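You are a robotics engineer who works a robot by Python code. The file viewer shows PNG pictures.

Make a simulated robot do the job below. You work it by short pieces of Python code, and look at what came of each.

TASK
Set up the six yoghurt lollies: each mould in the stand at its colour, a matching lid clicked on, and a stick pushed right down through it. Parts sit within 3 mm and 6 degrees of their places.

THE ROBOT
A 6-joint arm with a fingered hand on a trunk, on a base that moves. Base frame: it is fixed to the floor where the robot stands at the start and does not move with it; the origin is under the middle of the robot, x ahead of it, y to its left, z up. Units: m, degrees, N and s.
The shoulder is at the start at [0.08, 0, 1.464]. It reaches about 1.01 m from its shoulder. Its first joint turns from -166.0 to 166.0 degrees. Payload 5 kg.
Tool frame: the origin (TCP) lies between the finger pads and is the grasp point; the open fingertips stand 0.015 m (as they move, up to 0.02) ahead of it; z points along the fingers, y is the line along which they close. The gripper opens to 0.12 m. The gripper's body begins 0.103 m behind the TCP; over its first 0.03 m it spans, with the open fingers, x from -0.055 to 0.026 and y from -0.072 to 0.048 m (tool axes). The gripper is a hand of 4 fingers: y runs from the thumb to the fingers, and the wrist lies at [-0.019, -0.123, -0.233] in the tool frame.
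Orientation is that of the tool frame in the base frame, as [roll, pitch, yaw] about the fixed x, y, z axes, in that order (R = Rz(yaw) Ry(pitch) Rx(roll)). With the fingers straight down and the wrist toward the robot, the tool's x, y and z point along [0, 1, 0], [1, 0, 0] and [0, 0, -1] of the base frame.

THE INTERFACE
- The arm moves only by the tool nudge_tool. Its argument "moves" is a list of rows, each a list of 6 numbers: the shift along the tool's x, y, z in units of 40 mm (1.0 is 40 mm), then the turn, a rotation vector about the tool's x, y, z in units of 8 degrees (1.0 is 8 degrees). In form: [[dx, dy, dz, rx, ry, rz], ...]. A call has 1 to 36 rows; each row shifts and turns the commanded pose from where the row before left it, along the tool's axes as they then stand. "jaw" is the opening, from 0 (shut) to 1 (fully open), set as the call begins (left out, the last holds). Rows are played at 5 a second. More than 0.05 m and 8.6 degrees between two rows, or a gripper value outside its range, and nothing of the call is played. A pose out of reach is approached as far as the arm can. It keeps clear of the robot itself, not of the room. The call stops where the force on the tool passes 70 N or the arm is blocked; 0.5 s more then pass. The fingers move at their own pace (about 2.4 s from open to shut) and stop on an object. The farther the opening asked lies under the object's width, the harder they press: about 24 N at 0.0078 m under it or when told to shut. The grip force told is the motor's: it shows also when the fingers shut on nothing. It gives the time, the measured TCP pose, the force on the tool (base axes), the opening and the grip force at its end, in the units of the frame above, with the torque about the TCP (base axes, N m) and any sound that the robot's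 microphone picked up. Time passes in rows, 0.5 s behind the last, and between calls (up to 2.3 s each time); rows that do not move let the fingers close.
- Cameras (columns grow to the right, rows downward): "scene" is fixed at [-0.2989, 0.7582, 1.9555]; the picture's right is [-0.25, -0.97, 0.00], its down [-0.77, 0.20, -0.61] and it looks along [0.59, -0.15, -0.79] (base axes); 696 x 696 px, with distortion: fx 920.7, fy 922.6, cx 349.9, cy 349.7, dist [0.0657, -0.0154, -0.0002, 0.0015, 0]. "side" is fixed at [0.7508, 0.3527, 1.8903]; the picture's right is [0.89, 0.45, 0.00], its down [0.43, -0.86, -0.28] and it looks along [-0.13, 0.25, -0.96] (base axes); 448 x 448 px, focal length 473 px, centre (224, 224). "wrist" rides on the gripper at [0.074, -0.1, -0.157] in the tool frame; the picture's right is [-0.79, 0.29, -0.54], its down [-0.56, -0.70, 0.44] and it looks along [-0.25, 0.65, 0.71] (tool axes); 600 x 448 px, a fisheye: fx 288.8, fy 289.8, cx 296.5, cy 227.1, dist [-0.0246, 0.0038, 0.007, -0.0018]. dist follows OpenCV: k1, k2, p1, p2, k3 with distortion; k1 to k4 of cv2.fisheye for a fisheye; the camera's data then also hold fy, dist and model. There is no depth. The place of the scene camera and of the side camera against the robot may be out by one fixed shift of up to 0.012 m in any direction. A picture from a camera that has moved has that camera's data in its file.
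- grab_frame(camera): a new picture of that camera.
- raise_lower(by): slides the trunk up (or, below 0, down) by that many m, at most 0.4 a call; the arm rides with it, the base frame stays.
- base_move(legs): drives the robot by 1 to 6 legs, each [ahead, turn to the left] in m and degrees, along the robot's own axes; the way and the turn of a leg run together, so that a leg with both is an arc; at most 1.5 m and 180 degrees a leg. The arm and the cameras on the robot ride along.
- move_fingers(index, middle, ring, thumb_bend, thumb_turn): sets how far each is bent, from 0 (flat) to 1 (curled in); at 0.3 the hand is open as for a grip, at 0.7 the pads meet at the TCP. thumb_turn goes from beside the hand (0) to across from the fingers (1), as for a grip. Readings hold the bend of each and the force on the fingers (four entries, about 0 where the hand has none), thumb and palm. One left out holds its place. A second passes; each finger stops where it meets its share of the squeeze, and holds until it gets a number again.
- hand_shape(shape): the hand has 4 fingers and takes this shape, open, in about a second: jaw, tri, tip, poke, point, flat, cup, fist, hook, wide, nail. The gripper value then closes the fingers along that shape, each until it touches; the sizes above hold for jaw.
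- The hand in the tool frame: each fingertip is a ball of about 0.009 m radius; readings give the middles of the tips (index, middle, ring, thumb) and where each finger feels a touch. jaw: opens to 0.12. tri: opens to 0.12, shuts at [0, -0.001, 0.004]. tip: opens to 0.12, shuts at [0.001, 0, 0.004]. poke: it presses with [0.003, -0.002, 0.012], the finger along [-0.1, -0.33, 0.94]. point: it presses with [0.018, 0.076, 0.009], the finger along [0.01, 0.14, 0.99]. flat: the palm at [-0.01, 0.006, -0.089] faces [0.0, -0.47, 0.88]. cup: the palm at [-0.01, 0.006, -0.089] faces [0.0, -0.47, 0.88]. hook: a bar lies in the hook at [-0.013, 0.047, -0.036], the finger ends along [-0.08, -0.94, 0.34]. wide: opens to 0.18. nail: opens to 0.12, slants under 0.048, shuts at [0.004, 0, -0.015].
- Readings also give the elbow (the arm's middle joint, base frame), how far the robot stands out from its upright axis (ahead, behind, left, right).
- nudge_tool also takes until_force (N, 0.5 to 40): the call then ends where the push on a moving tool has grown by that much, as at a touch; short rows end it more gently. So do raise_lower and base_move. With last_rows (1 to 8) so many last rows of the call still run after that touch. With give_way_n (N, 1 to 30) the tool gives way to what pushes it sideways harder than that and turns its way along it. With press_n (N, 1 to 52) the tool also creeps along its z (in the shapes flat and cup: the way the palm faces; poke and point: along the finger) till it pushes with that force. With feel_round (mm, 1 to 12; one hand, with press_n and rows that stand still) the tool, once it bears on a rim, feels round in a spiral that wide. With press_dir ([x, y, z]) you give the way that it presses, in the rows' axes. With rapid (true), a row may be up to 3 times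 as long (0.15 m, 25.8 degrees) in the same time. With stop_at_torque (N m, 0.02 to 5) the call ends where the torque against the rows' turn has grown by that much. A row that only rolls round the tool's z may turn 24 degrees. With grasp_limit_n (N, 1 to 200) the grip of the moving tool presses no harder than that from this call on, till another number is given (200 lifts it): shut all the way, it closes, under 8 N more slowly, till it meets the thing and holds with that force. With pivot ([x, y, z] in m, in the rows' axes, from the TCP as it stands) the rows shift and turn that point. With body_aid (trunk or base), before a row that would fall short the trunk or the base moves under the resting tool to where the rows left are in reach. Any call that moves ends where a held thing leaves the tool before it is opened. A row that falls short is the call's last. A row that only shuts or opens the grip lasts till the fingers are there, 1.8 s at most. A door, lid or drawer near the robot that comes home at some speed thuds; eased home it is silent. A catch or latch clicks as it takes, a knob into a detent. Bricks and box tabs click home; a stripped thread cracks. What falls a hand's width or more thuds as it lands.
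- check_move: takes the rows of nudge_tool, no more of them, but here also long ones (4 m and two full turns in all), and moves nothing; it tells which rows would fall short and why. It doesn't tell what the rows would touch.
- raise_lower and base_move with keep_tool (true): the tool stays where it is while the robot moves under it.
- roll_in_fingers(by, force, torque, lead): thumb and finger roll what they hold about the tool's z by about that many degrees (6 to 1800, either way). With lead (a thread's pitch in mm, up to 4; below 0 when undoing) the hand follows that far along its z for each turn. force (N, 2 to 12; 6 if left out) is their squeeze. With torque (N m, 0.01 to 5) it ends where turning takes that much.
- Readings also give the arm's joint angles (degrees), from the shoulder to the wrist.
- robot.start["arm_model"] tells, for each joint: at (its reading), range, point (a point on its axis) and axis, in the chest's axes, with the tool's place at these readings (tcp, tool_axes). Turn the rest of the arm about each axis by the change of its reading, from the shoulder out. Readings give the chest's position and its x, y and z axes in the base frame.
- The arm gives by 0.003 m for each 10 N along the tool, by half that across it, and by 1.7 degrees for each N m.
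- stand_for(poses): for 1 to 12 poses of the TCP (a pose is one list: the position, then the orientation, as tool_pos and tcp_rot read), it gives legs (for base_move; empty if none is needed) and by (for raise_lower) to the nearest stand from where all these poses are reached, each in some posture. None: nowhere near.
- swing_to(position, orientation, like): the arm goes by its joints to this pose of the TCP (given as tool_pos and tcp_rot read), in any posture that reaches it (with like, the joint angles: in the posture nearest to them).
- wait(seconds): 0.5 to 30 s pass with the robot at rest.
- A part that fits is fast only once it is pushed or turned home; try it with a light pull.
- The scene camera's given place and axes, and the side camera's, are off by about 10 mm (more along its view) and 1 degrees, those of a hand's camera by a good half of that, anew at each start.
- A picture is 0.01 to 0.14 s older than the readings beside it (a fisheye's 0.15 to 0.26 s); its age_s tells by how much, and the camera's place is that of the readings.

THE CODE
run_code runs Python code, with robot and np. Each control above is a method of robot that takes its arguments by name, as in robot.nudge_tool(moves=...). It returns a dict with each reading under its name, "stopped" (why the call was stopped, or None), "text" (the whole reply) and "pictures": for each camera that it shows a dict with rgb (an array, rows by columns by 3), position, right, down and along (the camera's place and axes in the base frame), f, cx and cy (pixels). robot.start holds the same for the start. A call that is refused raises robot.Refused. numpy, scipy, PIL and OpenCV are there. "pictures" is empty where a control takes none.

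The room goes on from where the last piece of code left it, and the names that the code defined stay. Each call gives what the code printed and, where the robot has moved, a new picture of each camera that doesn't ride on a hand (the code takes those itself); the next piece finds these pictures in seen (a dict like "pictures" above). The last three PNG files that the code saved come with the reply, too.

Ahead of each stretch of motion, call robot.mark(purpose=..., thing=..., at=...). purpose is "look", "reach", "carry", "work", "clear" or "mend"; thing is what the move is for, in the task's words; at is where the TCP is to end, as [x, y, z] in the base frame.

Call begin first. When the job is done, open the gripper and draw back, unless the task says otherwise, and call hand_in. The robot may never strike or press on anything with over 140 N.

Request:
begin()

```text
The code runs in /workdir/runs/start0.
t: 0.0
tool_pos: [0.0733, 0.5905, 0.9951]
tcp_rot: [179.9, 0.0, 90.0]
ft_force: [0.4, 0.0, -1.0]
ft_torque: [0.01, -0.02, 0.0]
grip_width: 0.1198
grip_force: 0.1
shape: jaw
bend: [0.3, 0.3, 0.3, 0.3, 0.97]
finger forces: [0.1, 0.0, 0.1, 0.1, 0.1, 0.0]
fingertips: [[0.0079, 0.0682, 0.004], [-0.0143, 0.0681, 0.0051], [-0.036, 0.0689, 0.0002], [0.0006, -0.0694, 0.0013]]
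joint angles: [-102.7, 33.0, 0.0, 77.6, -40.0, -114.0, 87.0]
elbow: [0.0239, 0.2465, 1.1441]
trunk travel left (down, up): [-0.743, 0.097]
robot x, y, heading: [0.0014, 0.0024, -0.0]
stands out: [0.296, 0.296, 0.682, 0.338]
chest position: [0.0007, 0.001, 1.4642]
chest axes: [[1.0, 0.0, 0.0], [0.0, 1.0, -0.0002], [0.0, 0.0002, 1.0]]
at 0 s; pictures: scene, side
```

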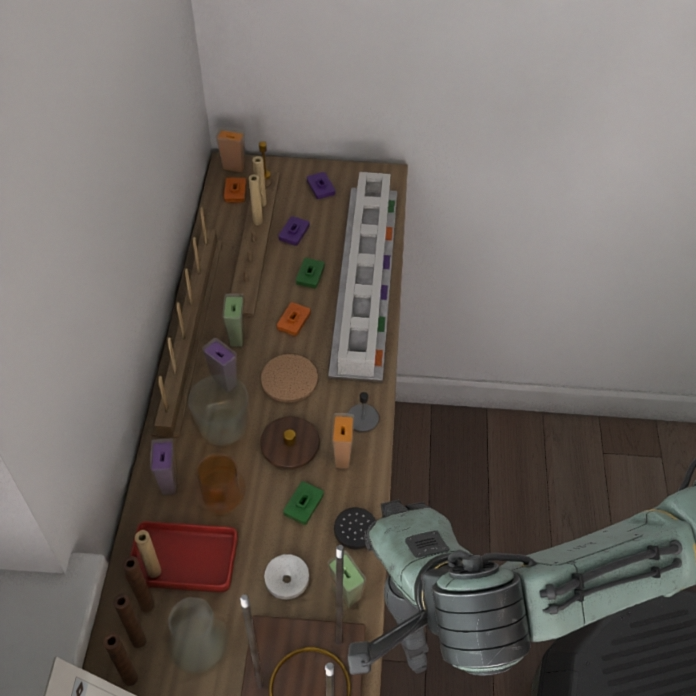

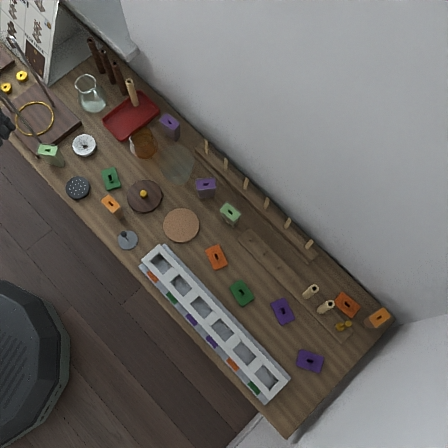

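```python
import numpy as np, cv2, os, json
from PIL import Image
print(os.getcwd())
print({k:v for k,v in robot.start.items() if k not in('pictures','text')})
S=robot.start['pictures']
for k,v in S.items():
    print(k,{a:b for a,b in v.items() if a!='rgb'})
w=robot.grab_frame(camera='wrist')
print(w['text'])
W=w['pictures']['wrist']
print({a:b for a,b in W.items() if a!='rgb'})
def save(name,rgb,box=None,s=1,gamma=1.0):
    a=rgb
    if box is not None: a=a[box[1]:box[3],box[0]:box[2]]
    a=cv2.resize(np.ascontiguousarray(a),None,fx=s,fy=s,interpolation=cv2.INTER_CUBIC)
    if gamma!=1: a=(255*(a/255.)**gamma).astype(np.uint8)
    Image.fromarray(a).save(name)
save('a.png',S['scene']['rgb'],(130,110,430,430),4,0.7)
save('b.png',S['side']['rgb'],(0,30,410,440),3,0.7)
save('c.png',W['rgb'],None,2,0.7)
```

```text
/workdir/runs/start0
{'stopped': None, 't': 0.0, 'tool_pos': [0.0733, 0.5905, 0.9951], 'tcp_rot': [179.9, 0.0, 90.0], 'ft_force': [0.4, 0.0, -1.0], 'ft_torque': [0.01, -0.02, 0.0], 'grip_width': 0.1198, 'grip_force': 0.1, 'shape': 'jaw', 'bend': [0.3, 0.3, 0.3, 0.3, 0.97], 'finger forces': [0.1, 0.0, 0.1, 0.1, 0.1, 0.0], 'fingertips': [[0.0079, 0.0682, 0.004], [-0.0143, 0.0681, 0.0051], [-0.036, 0.0689, 0.0002], [0.0006, -0.0694, 0.0013]], 'joint angles': [-102.7, 33.0, 0.0, 77.6, -40.0, -114.0, 87.0], 'elbow': [0.0239, 0.2465, 1.1441], 'trunk travel left (down, up)': [-0.743, 0.097], 'robot x, y, heading': [0.0014, 0.0024, -0.0], 'stands out': [0.296, 0.296, 0.682, 0.338], 'chest position': [0.0007, 0.001, 1.4642], 'chest axes': [[1.0, 0.0, 0.0], [0.0, 1.0, -0.0002], [0.0, 0.0002, 1.0]], 'arm_model': {'at': [-102.71, 33.04, 0.0, 77.64, -39.96, -113.96, 86.99], 'range': [[-164.0, 164.0], [-66.0, 124.0], [0.0, 0.0], [2.0, 147.0], [-164.0, 164.0], [-115.0, 115.0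], [-172.0, 172.0]], 'point': [[0.08, -0.0003, 0.1051], [0.08, -0.0003, 0.0001], [0.0653, 0.0647, -0.1023], [0.024, 0.2479, -0.3201], [-0.0014, 0.3605, -0.3179], [-0.049, 0.5714, -0.2362], [-0.0069, 0.5714, -0.2921]], 'axis': [[0.0, 0.0002, -1.0], [0.9755, 0.2201, 0.0001], [0.0, 0.0, 0.0], [0.9755, 0.2201, 0.0001], [-0.2059, 0.9126, 0.3533], [0.7976, -0.0527, 0.6009], [0.6017, 0.0, -0.7987]], 'slides': [False, False, False, False, False, False, False], 'tcp': [0.0739, 0.5909, -0.4692], 'tool_axes': [[0.0002, 1.0, 0.0001], [1.0, -0.0002, -0.0001], [-0.0001, 0.0001, -1.0]]}}
scene {'position': array([-0.2989,  0.7582,  1.9555]), 'right': array([-0.2478, -0.9688,  0.    ]), 'down': array([-0.7676,  0.1963, -0.6101]), 'along': array([ 0.5911, -0.1512, -0.7923]), 'f': 920.7, 'cx': 349.9, 'cy': 349.7, 'fy': 922.6, 'dist': array([ 0.0657, -0.0154, -0.0002,  0.0015,  0.    ]), 'model': 'radial', 'age_s': 0.054}
wrist {'position': array([-0.0266,  0.6649,  1.1511]), 'right': array([ 0.2874, -0.7894,  0.5424]), 'down': array([-0.701 , -0.5592, -0.4425]), 'along': array([ 0.6526, -0.2531, -0.7142]), 'f': 288.8, 'cx': 296.5, 'cy': 227.1, 'fy': 289.8, 'dist': array([-0.0246,  0.0038,  0.007 , -0.0018]), 'model': 'fisheye', 'age_s': 0.214}
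side {'position': array([0.7508, 0.3527, 1.8903]), 'right': array([0.8921, 0.4518, 0.    ]), 'down': array([ 0.433 , -0.8552, -0.2849]), 'along': array([-0.1287,  0.2542, -0.9586]), 'f': 472.8, 'cx': 224.0, 'cy': 224.0, 'age_s': 0.062}
taken
{'position': array([-0.0266,  0.6649,  1.1511]), 'right': array([ 0.2874, -0.7894,  0.5424]), 'down': array([-0.701 , -0.5592, -0.4425]), 'along': array([ 0.6526, -0.2531, -0.7142]), 'f': 288.8, 'cx': 296.5, 'cy': 227.1, 'fy': 289.8, 'dist': array([-0.0246,  0.0038,  0.007 , -0.0018]), 'model': 'fisheye', 'age_s': 0.214}
at 0 s; pictures: a.png, b.png, c.png
```

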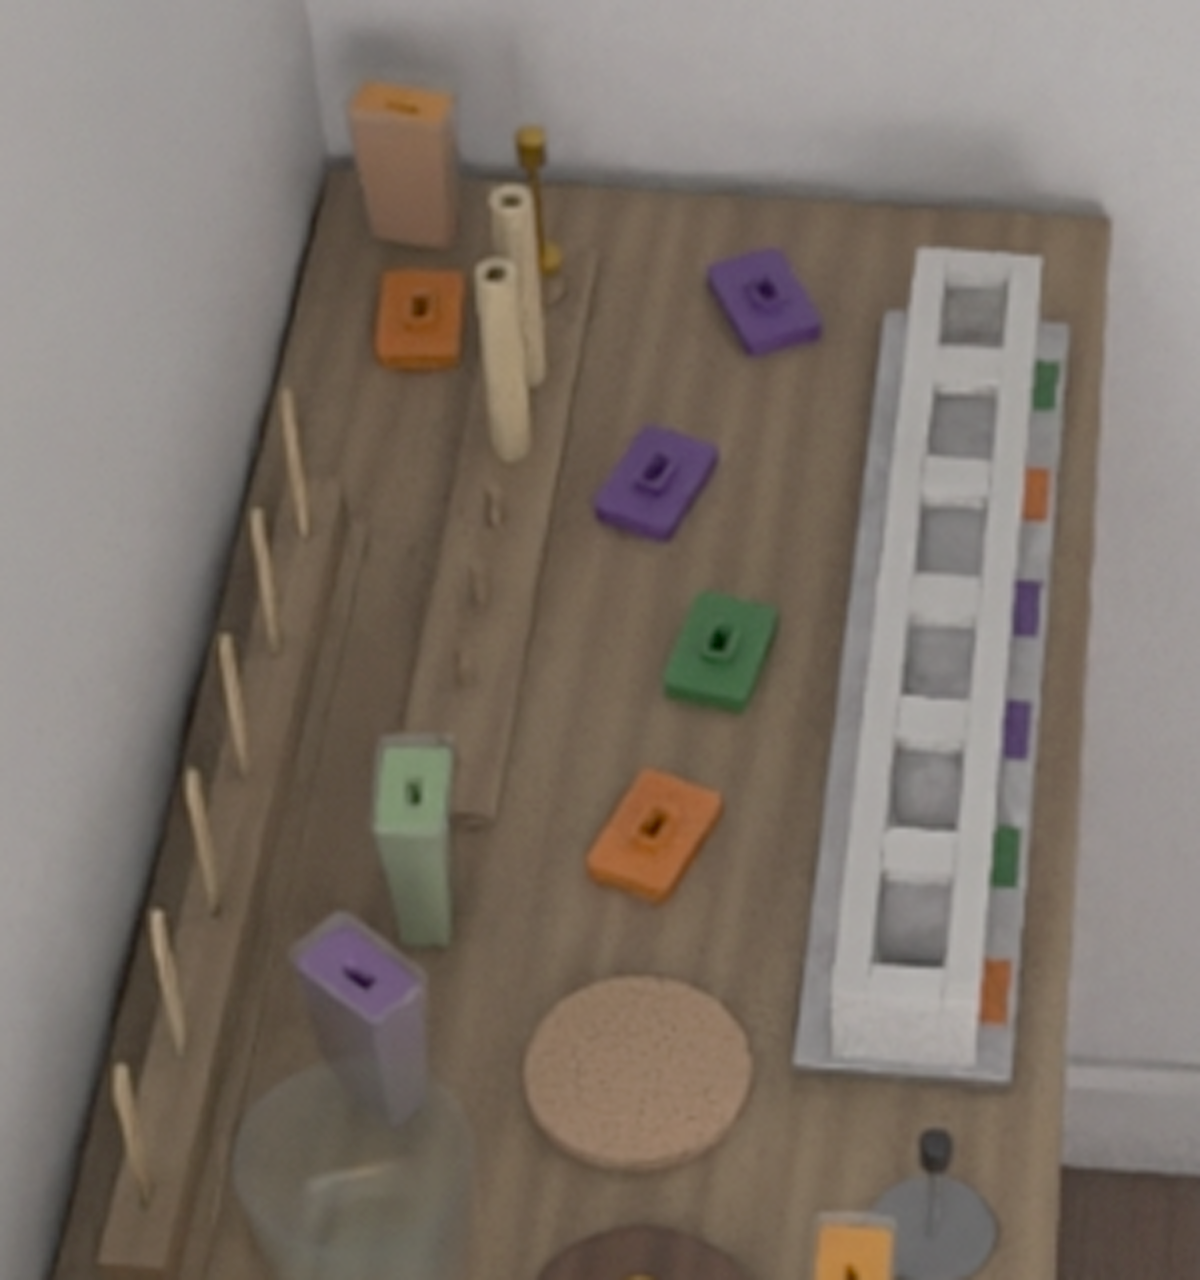

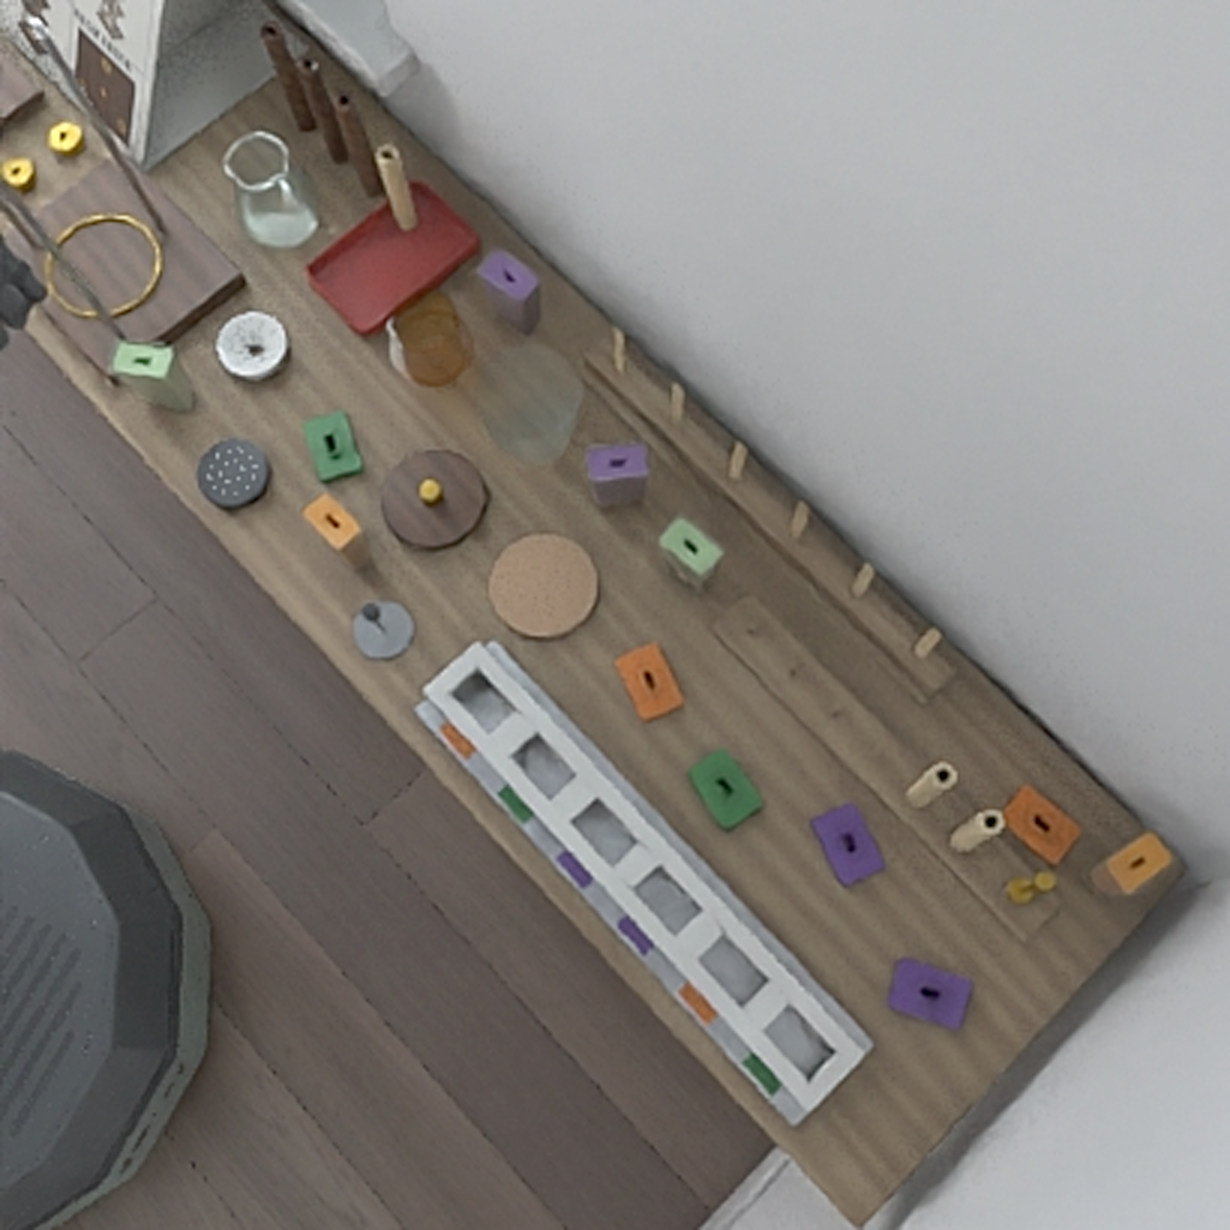

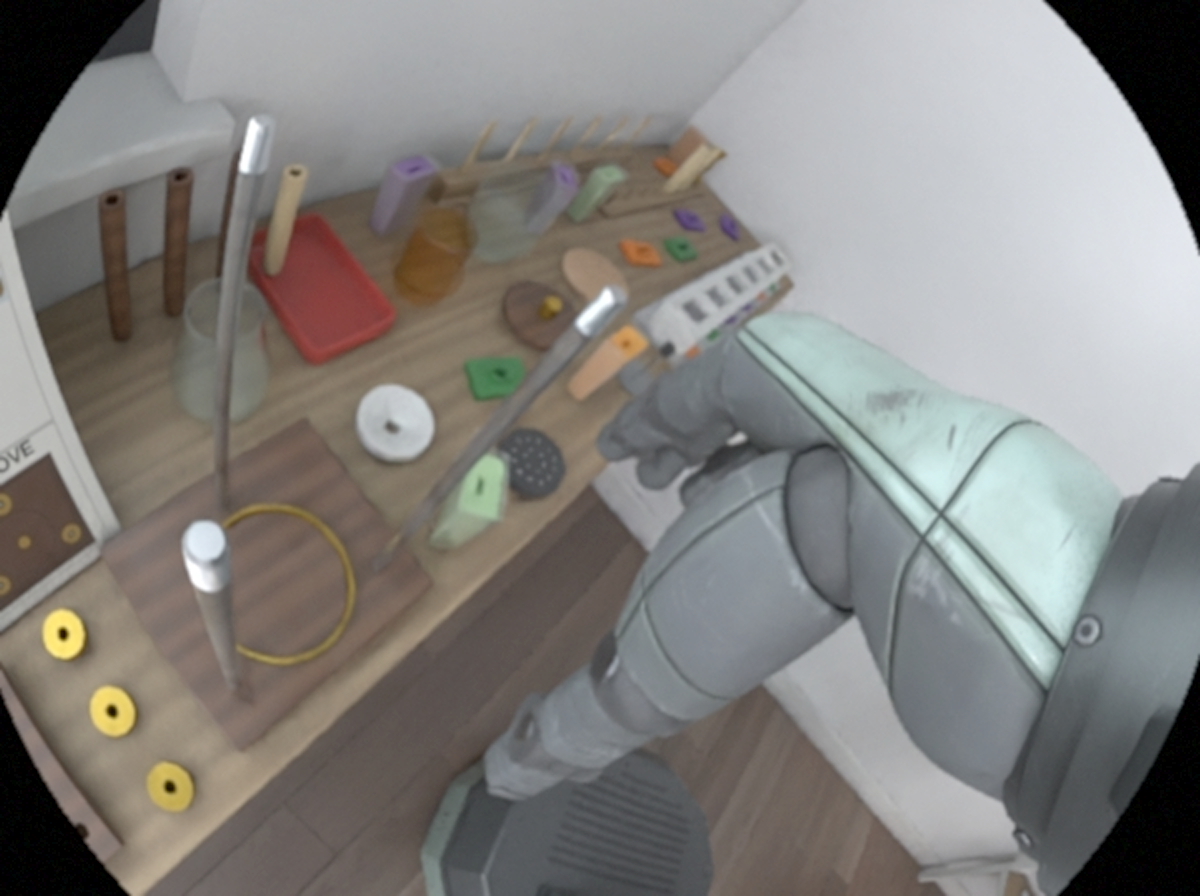

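```python
fr=[robot.grab_frame(camera='scene')['pictures']['scene']['rgb'].astype(float) for i in range(4)]
print([np.abs(fr[0]-f).mean() for f in fr], np.abs(fr[0]-S['scene']['rgb']).mean())
fr2=[robot.grab_frame(camera='side')['pictures']['side']['rgb'].astype(float) for i in range(4)]
print([np.abs(fr2[0]-f).mean() for f in fr2])
def saveg(name,rgb,box,s,gamma=0.7,step=10):
    a=rgb[box[1]:box[3],box[0]:box[2]]
    a=cv2.resize(np.ascontiguousarray(a).astype(np.float32),None,fx=s,fy=s,interpolation=cv2.INTER_CUBIC)
    a=(255*(np.clip(a,0,255)/255.)**gamma).astype(np.uint8).copy()
    for x in range((box[0]//step+1)*step,box[2],step):
        X=int((x-box[0]+0.5)*s); cv2.line(a,(X,0),(X,8),(255,0,0),1); 
        if x%(2*step)==0: cv2.putText(a,str(x),(X-12,20),cv2.FONT_HERSHEY_SIMPLEX,0.4,(255,0,0),1)
    for y in range((box[1]//step+1)*step,box[3],step):
        Y=int((y-box[1]+0.5)*s); cv2.line(a,(0,Y),(8,Y),(255,0,0),1)
        if y%(2*step)==0: cv2.putText(a,str(y),(10,Y+4),cv2.FONT_HERSHEY_SIMPLEX,0.4,(255,0,0),1)
    Image.fromarray(a).save(name)
saveg('a.png',S['scene']['rgb'],(90,380,410,696),4)
saveg('b.png',S['side']['rgb'],(0,60,260,290),5)
saveg('c.png',W['rgb'],(160,40,420,290),5)
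```

```text
[np.float64(0.0), np.float64(0.9062830294622803), np.float64(0.9339066697494165), np.float64(0.936666006077421)] 1.1231998943057206
[np.float64(0.0), np.float64(1.0561573262117347), np.float64(1.0731226084183674), np.float64(1.086992121067177)]
at 0 s; pictures: a.png, b.png, c.png
```

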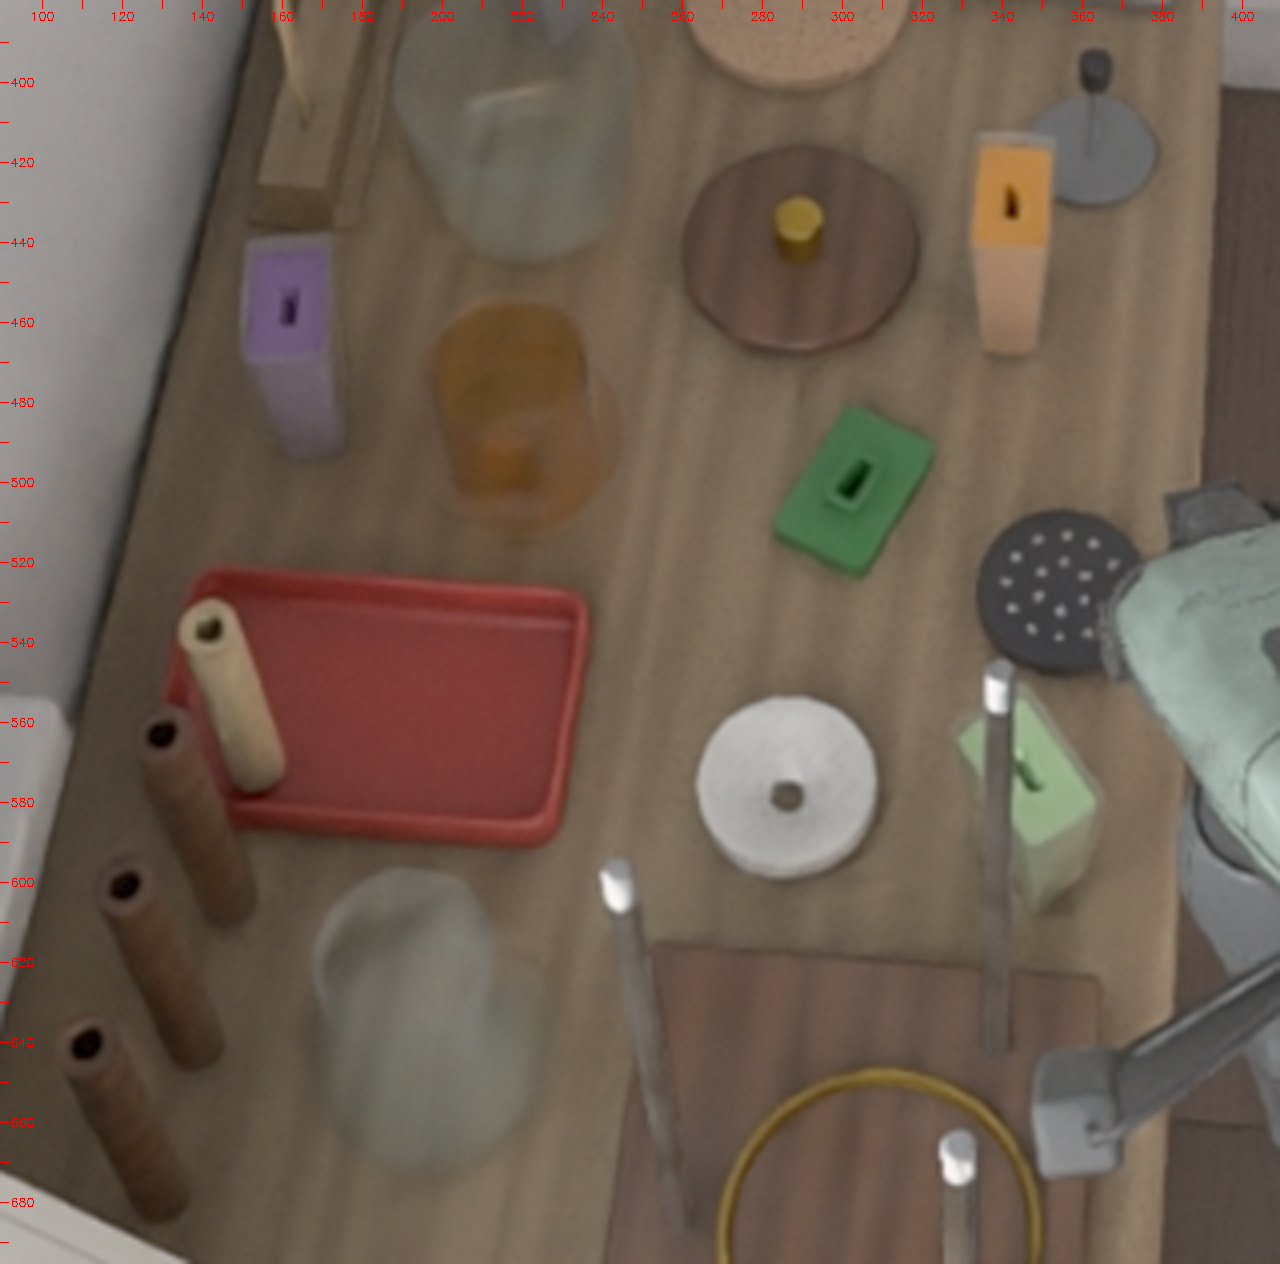

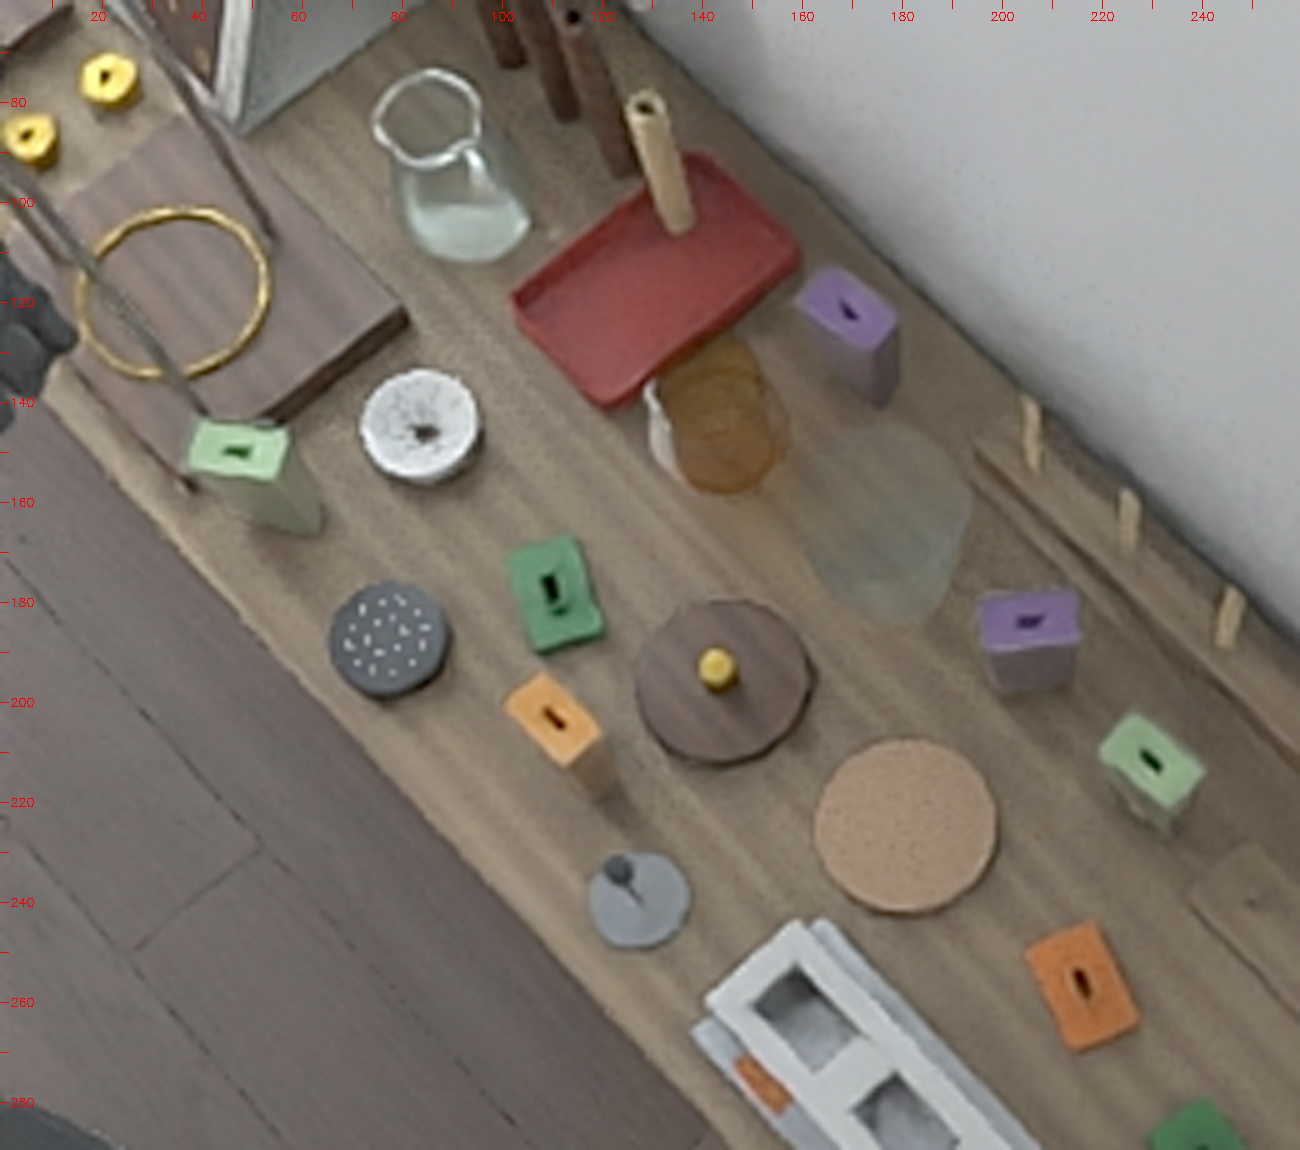

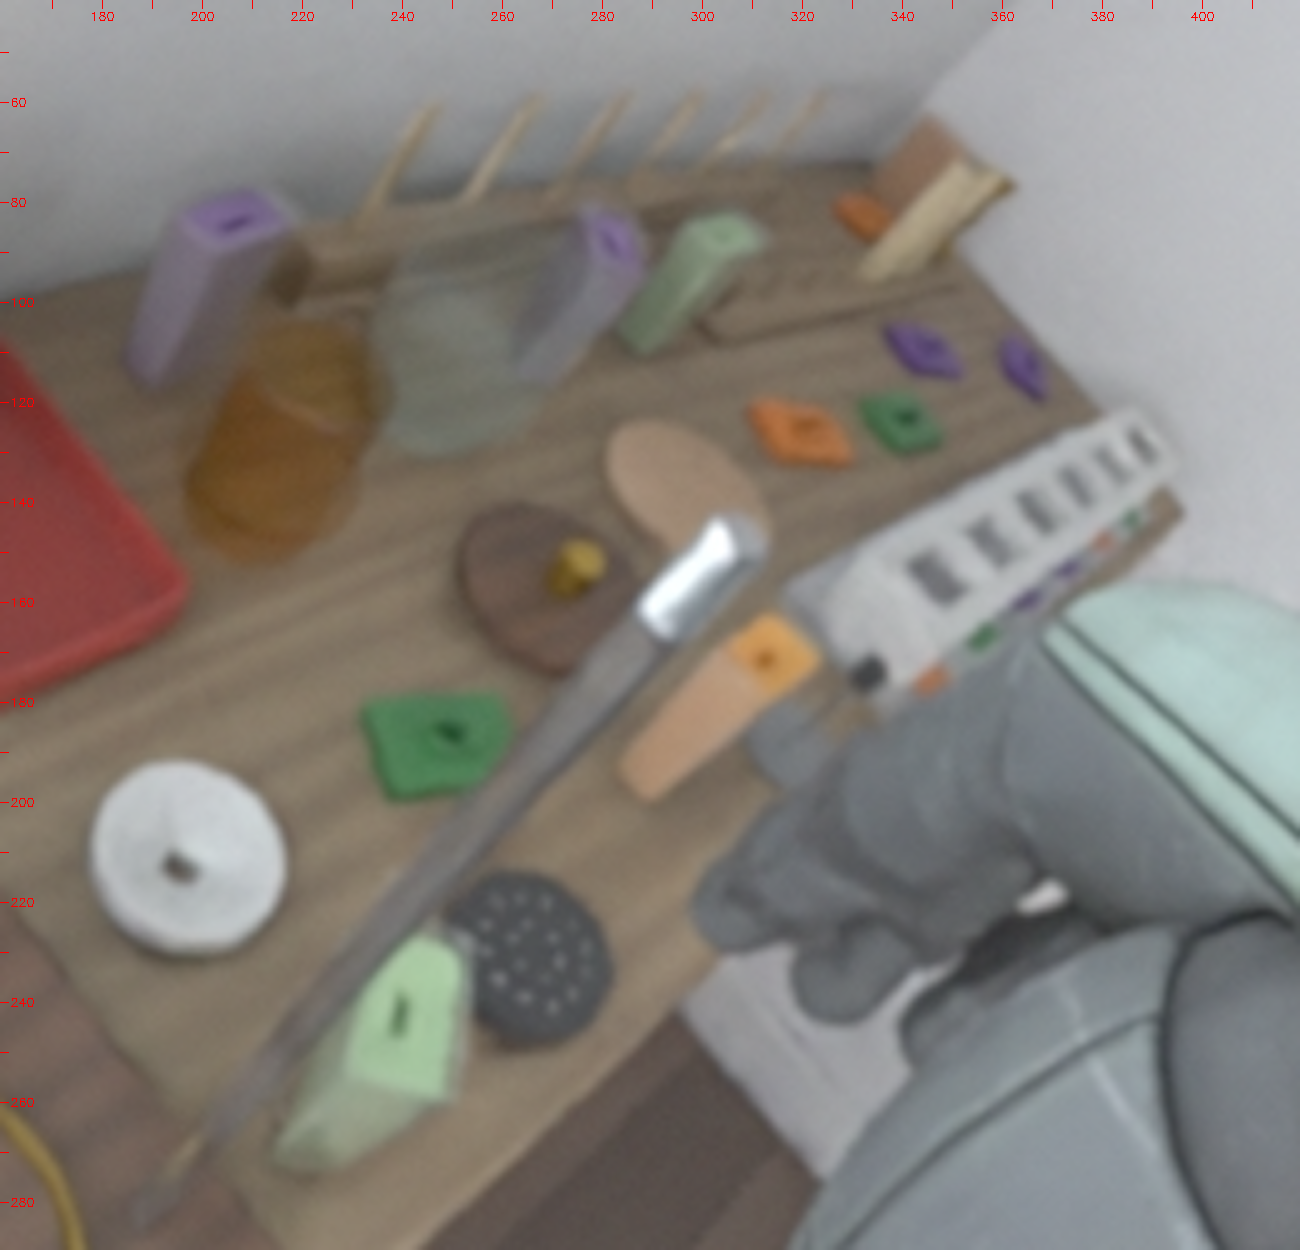

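```python
from scipy.spatial.transform import Rotation as Rot
from scipy.optimize import least_squares
def grab(cam,n=8):
    ps=[robot.grab_frame(camera=cam)['pictures'][cam] for i in range(n)]
    p=dict(ps[-1]); p['rgb']=np.mean([q['rgb'].astype(np.float32) for q in ps],0); return p
S0={c:grab(c,12) for c in('scene','side','wrist')}
def camR(p): 
    M=np.array([p['right'],p['down'],p['along']]).T
    u,s,vt=np.linalg.svd(M); return u@vt
def proj(p,X,R=None,t=None):
    R=camR(p) if R is None else R; t=p['position'] if t is None else t
    Y=(np.atleast_2d(X)-t)@R
    fx=p['f'];fy=p.get('fy',fx)
    m=p.get('model')
    if m=='fisheye':
        r=np.hypot(Y[:,0],Y[:,1])+1e-12; th=np.arctan2(r,Y[:,2]); k=p['dist']
        td=th*(1+k[0]*th**2+k[1]*th**4+k[2]*th**6+k[3]*th**8)
        x=Y[:,0]/r*td;y=Y[:,1]/r*td
    else:
        x=Y[:,0]/Y[:,2];y=Y[:,1]/Y[:,2]
        if m=='radial':
            k1,k2,p1,p2,k3=p['dist'];r2=x*x+y*y;c=1+k1*r2+k2*r2**2+k3*r2**3
            x,y=x*c+2*p1*x*y+p2*(r2+2*x*x),y*c+p1*(r2+2*y*y)+2*p2*x*y
    return np.c_[fx*x+p['cx'],fy*y+p['cy']]
def ray(p,uv,R=None):
    R=camR(p) if R is None else R
    uv=np.atleast_2d(np.array(uv,float))
    K=np.array([[p['f'],0,p['cx']],[0,p.get('fy',p['f']),p['cy']],[0,0,1.]])
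    m=p.get('model')
    if m=='fisheye':
        x=(uv[:,0]-p['cx'])/p['f'];y=(uv[:,1]-p['cy'])/p['fy'];td=np.hypot(x,y)+1e-12;th=td.copy();k=p['dist']
        for i in range(30): th=td/(1+k[0]*th**2+k[1]*th**4+k[2]*th**6+k[3]*th**8)
        d=np.c_[x/td*np.sin(th),y/td*np.sin(th),np.cos(th)]
    else:
        n=cv2.undistortPoints(uv.reshape(-1,1,2),K,np.array(p['dist']) if m=='radial' else np.zeros(5)).reshape(-1,2)
        d=np.c_[n,np.ones(len(n))]; d/=np.linalg.norm(d,axis=1,keepdims=True)
    return d@R.T
def onz(p,uv,z):
    d=ray(p,uv); return p['position']+d*((z-p['position'][2])/d[:,2])[:,None]
def tri(obs):
    A=np.zeros((3,3));b=np.zeros(3)
    for p,uv in obs:
        d=ray(p,uv)[0];M=np.eye(3)-np.outer(d,d);A+=M;b+=M@p['position']
    return np.linalg.solve(A,b)
def dark(p,uv,r=4):
    g=p['rgb'].mean(2);u,v=uv
    for it in range(3):
        x0,y0=int(round(u)),int(round(v));a=g[y0-r:y0+r+1,x0-r:x0+r+1]
        w=np.clip((np.median(a)+a.min())/2+0.15*(np.median(a)-a.min())-a,0,None)
        yy,xx=np.mgrid[y0-r:y0+r+1,x0-r:x0+r+1];u,v=(w*xx).sum()/w.sum(),(w*yy).sum()/w.sum()
    return (u,v)
sd=lambda X,Y:(X/3-.5,Y/3+30-.5)
ww=lambda X,Y:(X/5+160-.5,Y/5+40-.5)
P={
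'mP1':dict(scene=(162,456.5),side=sd(509,276),wrist=ww(233,222)),
'mO1':dict(scene=(342.25,430.25),side=sd(333,521),wrist=ww(765,659)),
'mG1':dict(scene=(346.25,572),side=sd(142,360),wrist=ww(401,1015)),
'mP2':dict(scene=(219.25,353.25),side=sd(618,463),wrist=ww(612,243)),
'mG2':dict(scene=(233,307.5),side=sd(690,547),wrist=ww(722,235)),
'mO2':dict(scene=(230,136),side=sd(1137,862)),
'lG1':dict(scene=(303,499.5),side=sd(330,443),wrist=ww(450,733)),
'lO1':dict(scene=(293,315.25),side=sd(649,680),wrist=ww(805,427)),
'lG2':dict(scene=(309.25,269.5),side=sd(725,787),wrist=ww(906,417)),
'lP1':dict(scene=(293.5,226.75),side=sd(850,844),wrist=ww(927,347)),
'lP2':dict(scene=(321,182),side=sd(930,993)),
'lO2':dict(scene=(234.5,186.25),side=sd(1041,823)),
'tube1':dict(scene=(253.5,177.75),side=sd(944,775)),
'tube2':dict(scene=(257.25,159.75),side=sd(990,822)),
'tube3':dict(scene=(141.75,536.5),side=sd(387,154),wrist=(148.5,86)),
'brown1':dict(scene=(130,563),side=sd(344,100)),
'brown2':dict(scene=(120.5,600.5),side=sd(310,65),wrist=(90.5,88)),
'brown3':dict(scene=(111.25,640.5),side=sd(272,32),wrist=(56,99)),
}
for k in P:
    for c in P[k]:
        u=dark(S0[c],P[k][c],3 if c!='scene' else 4)
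        if np.hypot(*(np.array(u)-P[k][c]))<1.3: P[k][c]=u
        else: print('keep',k,c,P[k][c],u)
P['knob']=dict(scene=(289.25,433.75),side=(143,60+666/5-.5),wrist=ww(583,560))
for k in P:
    X=tri([(S0[c],u) for c,u in P[k].items() if c!='wrist'])
    print(k,X.round(4),[(c,(proj(S0[c],X)[0]-u).round(1)) for c,u in P[k].items()])
```

```text
keep mG1 scene (346.25, 572) (np.float64(345.2083173265239), np.float64(573.7847292792982))
keep mG2 wrist (303.9, 86.5) (np.float64(299.8473604558252), np.float64(80.38082108361986))
keep lP1 wrist (344.9, 108.9) (np.float64(341.99738971445635), np.float64(112.47072640747467))
keep tube2 scene (257.25, 159.75) (np.float64(256.99897001528586), np.float64(154.93319619073762))
keep tube3 wrist (148.5, 86) (np.float64(147.11206846123594), np.float64(85.96625705488742))
mP1 [0.385  0.8206 0.8657] [('scene', array([19.1,  4.1])), ('side', array([ 7.4, -7.9])), ('wrist', array([-2.8, -2.4]))]
mO1 [0.3673 0.5735 0.8682] [('scene', array([17.4,  1.7])), ('side', array([ 7.9, -7.2])), ('wrist', array([ 3. , -3.6]))]
mG1 [0.1652 0.6203 0.8688] [('scene', array([18.6,  1.7])), ('side', array([ 7.6, -6.4])), ('wrist', array([ 4.2, -2.6]))]
mP2 [0.5385 0.7167 0.8682] [('scene', array([17.4,  3.7])), ('side', array([ 7.8, -8. ])), ('wrist', array([ 0. , -3.3]))]
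mG2 [0.6199 0.6811 0.8698] [('scene', array([17. ,  3.6])), ('side', array([ 8.1, -8.3])), ('wrist', array([ 1.3, -3.3]))]
mO2 [1.0112 0.6146 0.872 ] [('scene', array([15.4,  4.5])), ('side', array([ 9.5, -9.3]))]
lG1 [0.3073 0.6446 0.8073] [('scene', array([18.2,  2.1])), ('side', array([ 7.6, -7.1])), ('wrist', array([ 1.7, -1.8]))]
lO1 [0.6326 0.5869 0.8101] [('scene', array([16.6,  2.5])), ('side', array([ 8.2, -8.1])), ('wrist', array([ 1.7, -3.6]))]
lG2 [0.7221 0.5392 0.8127] [('scene', array([16.2,  2.4])), ('side', array([ 8.4, -8.5])), ('wrist', array([ 2.2, -4.9]))]
lP1 [0.8262 0.5433 0.8117] [('scene', array([16. ,  2.8])), ('side', array([ 8.7, -8.8])), ('wrist', array([ 2.1, -4.3]))]
lP2 [0.923  0.471  0.8152] [('scene', array([15.4,  2.3])), ('side', array([ 8.9, -9.3]))]
lO2 [0.9499 0.624  0.8112] [('scene', array([16. ,  4.1])), ('side', array([ 9.1, -9.1]))]
tube1 [0.8585 0.6009 0.9073] [('scene', array([16.6,  4. ])), ('side', array([ 9.4, -9.5]))]
tube2 [0.901  0.5859 0.9067] [('scene', array([15.8,  3.9])), ('side', array([ 9.3, -9.3]))]
tube3 [0.2558 0.8566 0.8996] [('scene', array([20.6,  4.1])), ('side', array([ 7.2, -7.9])), ('wrist', array([-4.4, -2.4]))]
brown1 [0.2129 0.8724 0.9246] [('scene', array([20.5,  4. ])), ('side', array([ 6.9, -7.6]))]
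brown2 [0.1694 0.8877 0.9238] [('scene', array([20.6,  3.9])), ('side', array([ 6.7, -7.4])), ('wrist', array([-4.9, -2.4]))]
brown3 [0.1257 0.902  0.9238] [('scene', array([21.7,  3.9])), ('side', array([ 6.7, -7.5])), ('wrist', array([-6.2, -1.6]))]
knob [0.4067 0.6418 0.8263] [('scene', array([17.6,  2.4])), ('side', array([ 7.7, -7.4])), ('wrist', array([ 2.4, -4. ]))]
at 0 s; pictures: none, as the robot has not moved
```

```python
def corr(p,x):
    q=dict(p);R=Rot.from_rotvec(x[3:6]).as_matrix()@camR(p)
    q['position']=p['position']+x[:3];q['right'],q['down'],q['along']=R.T;return q
names=list(P)
X0=np.array([tri([(S0[c],u) for c,u in P[k].items()]) for k in names])
def res(x):
    C={c:corr(S0[c],x[6*i:6*i+6]) for i,c in enumerate(('scene','side','wrist'))}
    X=x[18:].reshape(-1,3);r=[]
    for k,Xk in zip(names,X):
        for c,u in P[k].items(): r+=list((proj(C[c],Xk)[0]-u)/0.4)
    for i,(sp,sr) in enumerate(((.010,1),(.010,1),(.004,.5))):
        r+=list(x[6*i:6*i+3]/sp)+list(x[6*i+3:6*i+6]/np.radians(sr))
    for pre in('m','l','brown'):
        z=np.array([Xk[2] for k,Xk in zip(names,X) if k.startswith(pre)]);r+=list((z-z.mean())/0.0005)
    return np.array(r)
sol=least_squares(res,np.r_[np.zeros(18),X0.ravel()],loss='soft_l1')
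x=sol.x
for i in range(3): print(x[6*i:6*i+3].round(4),np.degrees(x[6*i+3:6*i+6]).round(2))
C={c:corr(S0[c],x[6*i:6*i+6]) for i,c in enumerate(('scene','side','wrist'))}
XX=dict(zip(names,x[18:].reshape(-1,3)))
for k in names: print(k,XX[k].round(4),[(c,(proj(C[c],XX[k])[0]-u).round(1)) for c,u in P[k].items()])
cov=np.linalg.inv(sol.jac.T@sol.jac);print(np.sqrt(np.diag(cov))[18:24])
saveg('a.png',S0['scene']['rgb'],(300,160,420,390),6)
saveg('b.png',S0['side']['rgb'],(130,230,310,420),7)
saveg('c.png',S0['scene']['rgb'],(140,120,300,440),4)
```

```text
[ 0.0014 -0.0068 -0.012 ] [-0.62  0.29 -0.74]
[0.0062 0.0005 0.0043] [ 0.65 -0.63 -0.37]
[-0.0011  0.0008  0.0006] [-0.76  0.23  0.09]
mP1 [0.3932 0.8166 0.8531] [('scene', array([ 0.2, -0.4])), ('side', array([-0. , -0.2])), ('wrist', array([-0.8,  0.1]))]
mO1 [0.3717 0.5685 0.8531] [('scene', array([-0.1, -0.5])), ('side', array([-0.2, -0.2])), ('wrist', array([-0.2,  0.3]))]
mG1 [0.168  0.6176 0.8531] [('scene', array([-0.2,  0.6])), ('side', array([-0.2,  0.2])), ('wrist', array([ 0.5, -0.3]))]
mP2 [0.5468 0.7109 0.8532] [('scene', array([-0.2, -0.1])), ('side', array([-0.2,  0.1])), ('wrist', array([-0.1,  0.2]))]
mG2 [0.6291 0.6749 0.8532] [('scene', array([-0.4,  0.1])), ('side', array([0. , 0.1])), ('wrist', array([0.5, 0.4]))]
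mO2 [1.0265 0.6036 0.8532] [('scene', array([-0.3, -0. ])), ('side', array([-0.3,  0.3]))]
lG1 [0.3128 0.6409 0.7913] [('scene', array([ 0. , -0.3])), ('side', array([ 0.1, -0.1])), ('wrist', array([-0.2,  0.5]))]
lO1 [0.6414 0.5796 0.7912] [('scene', array([ 0. , -0.1])), ('side', array([ 0. , -0.1])), ('wrist', array([-0.1,  0.2]))]
lG2 [0.7324 0.5302 0.7912] [('scene', array([0.2, 0.2])), ('side', array([0.1, 0.1])), ('wrist', array([-0. , -0.7]))]
lP1 [0.838  0.5335 0.7909] [('scene', array([ 0.1, -0. ])), ('side', array([-0. , -0.2])), ('wrist', array([ 0.5, -0.5]))]
lP2 [0.9375 0.459  0.7912] [('scene', array([0.1, 0. ])), ('side', array([ 0.1, -0. ]))]
lO2 [0.9648 0.6139 0.7912] [('scene', array([0. , 0.1])), ('side', array([ 0.1, -0. ]))]
tube1 [0.8708 0.5916 0.8893] [('scene', array([0.3, 0.1])), ('side', array([ 0.3, -0.3]))]
tube2 [0.9139 0.5758 0.8882] [('scene', array([-0.1, -0. ])), ('side', array([-0.1,  0.1]))]
tube3 [0.2636 0.8541 0.8872] [('scene', array([ 0.5, -0.2])), ('side', array([ 0.3, -0.2])), ('wrist', array([-0.9,  0. ]))]
brown1 [0.2204 0.8701 0.9119] [('scene', array([-0. ,  0.1])), ('side', array([0.1, 0.2]))]
brown2 [0.1765 0.8857 0.9118] [('scene', array([-0.2,  0.1])), ('side', array([-0.3,  0.1])), ('wrist', array([ 0.3, -0. ]))]
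brown3 [0.133  0.9008 0.9117] [('scene', array([0.2, 0.1])), ('side', array([ 0.1, -0.1])), ('wrist', array([-0. , -0.2]))]
knob [0.4129 0.637  0.8087] [('scene', array([-0. ,  0.3])), ('side', array([0.1, 0.2])), ('wrist', array([ 0.2, -0.2]))]
[0.00565317 0.00542253 0.00583405 0.00545787 0.00492234 0.00580625]
at 0 s; pictures: a.png, b.png, c.png
```

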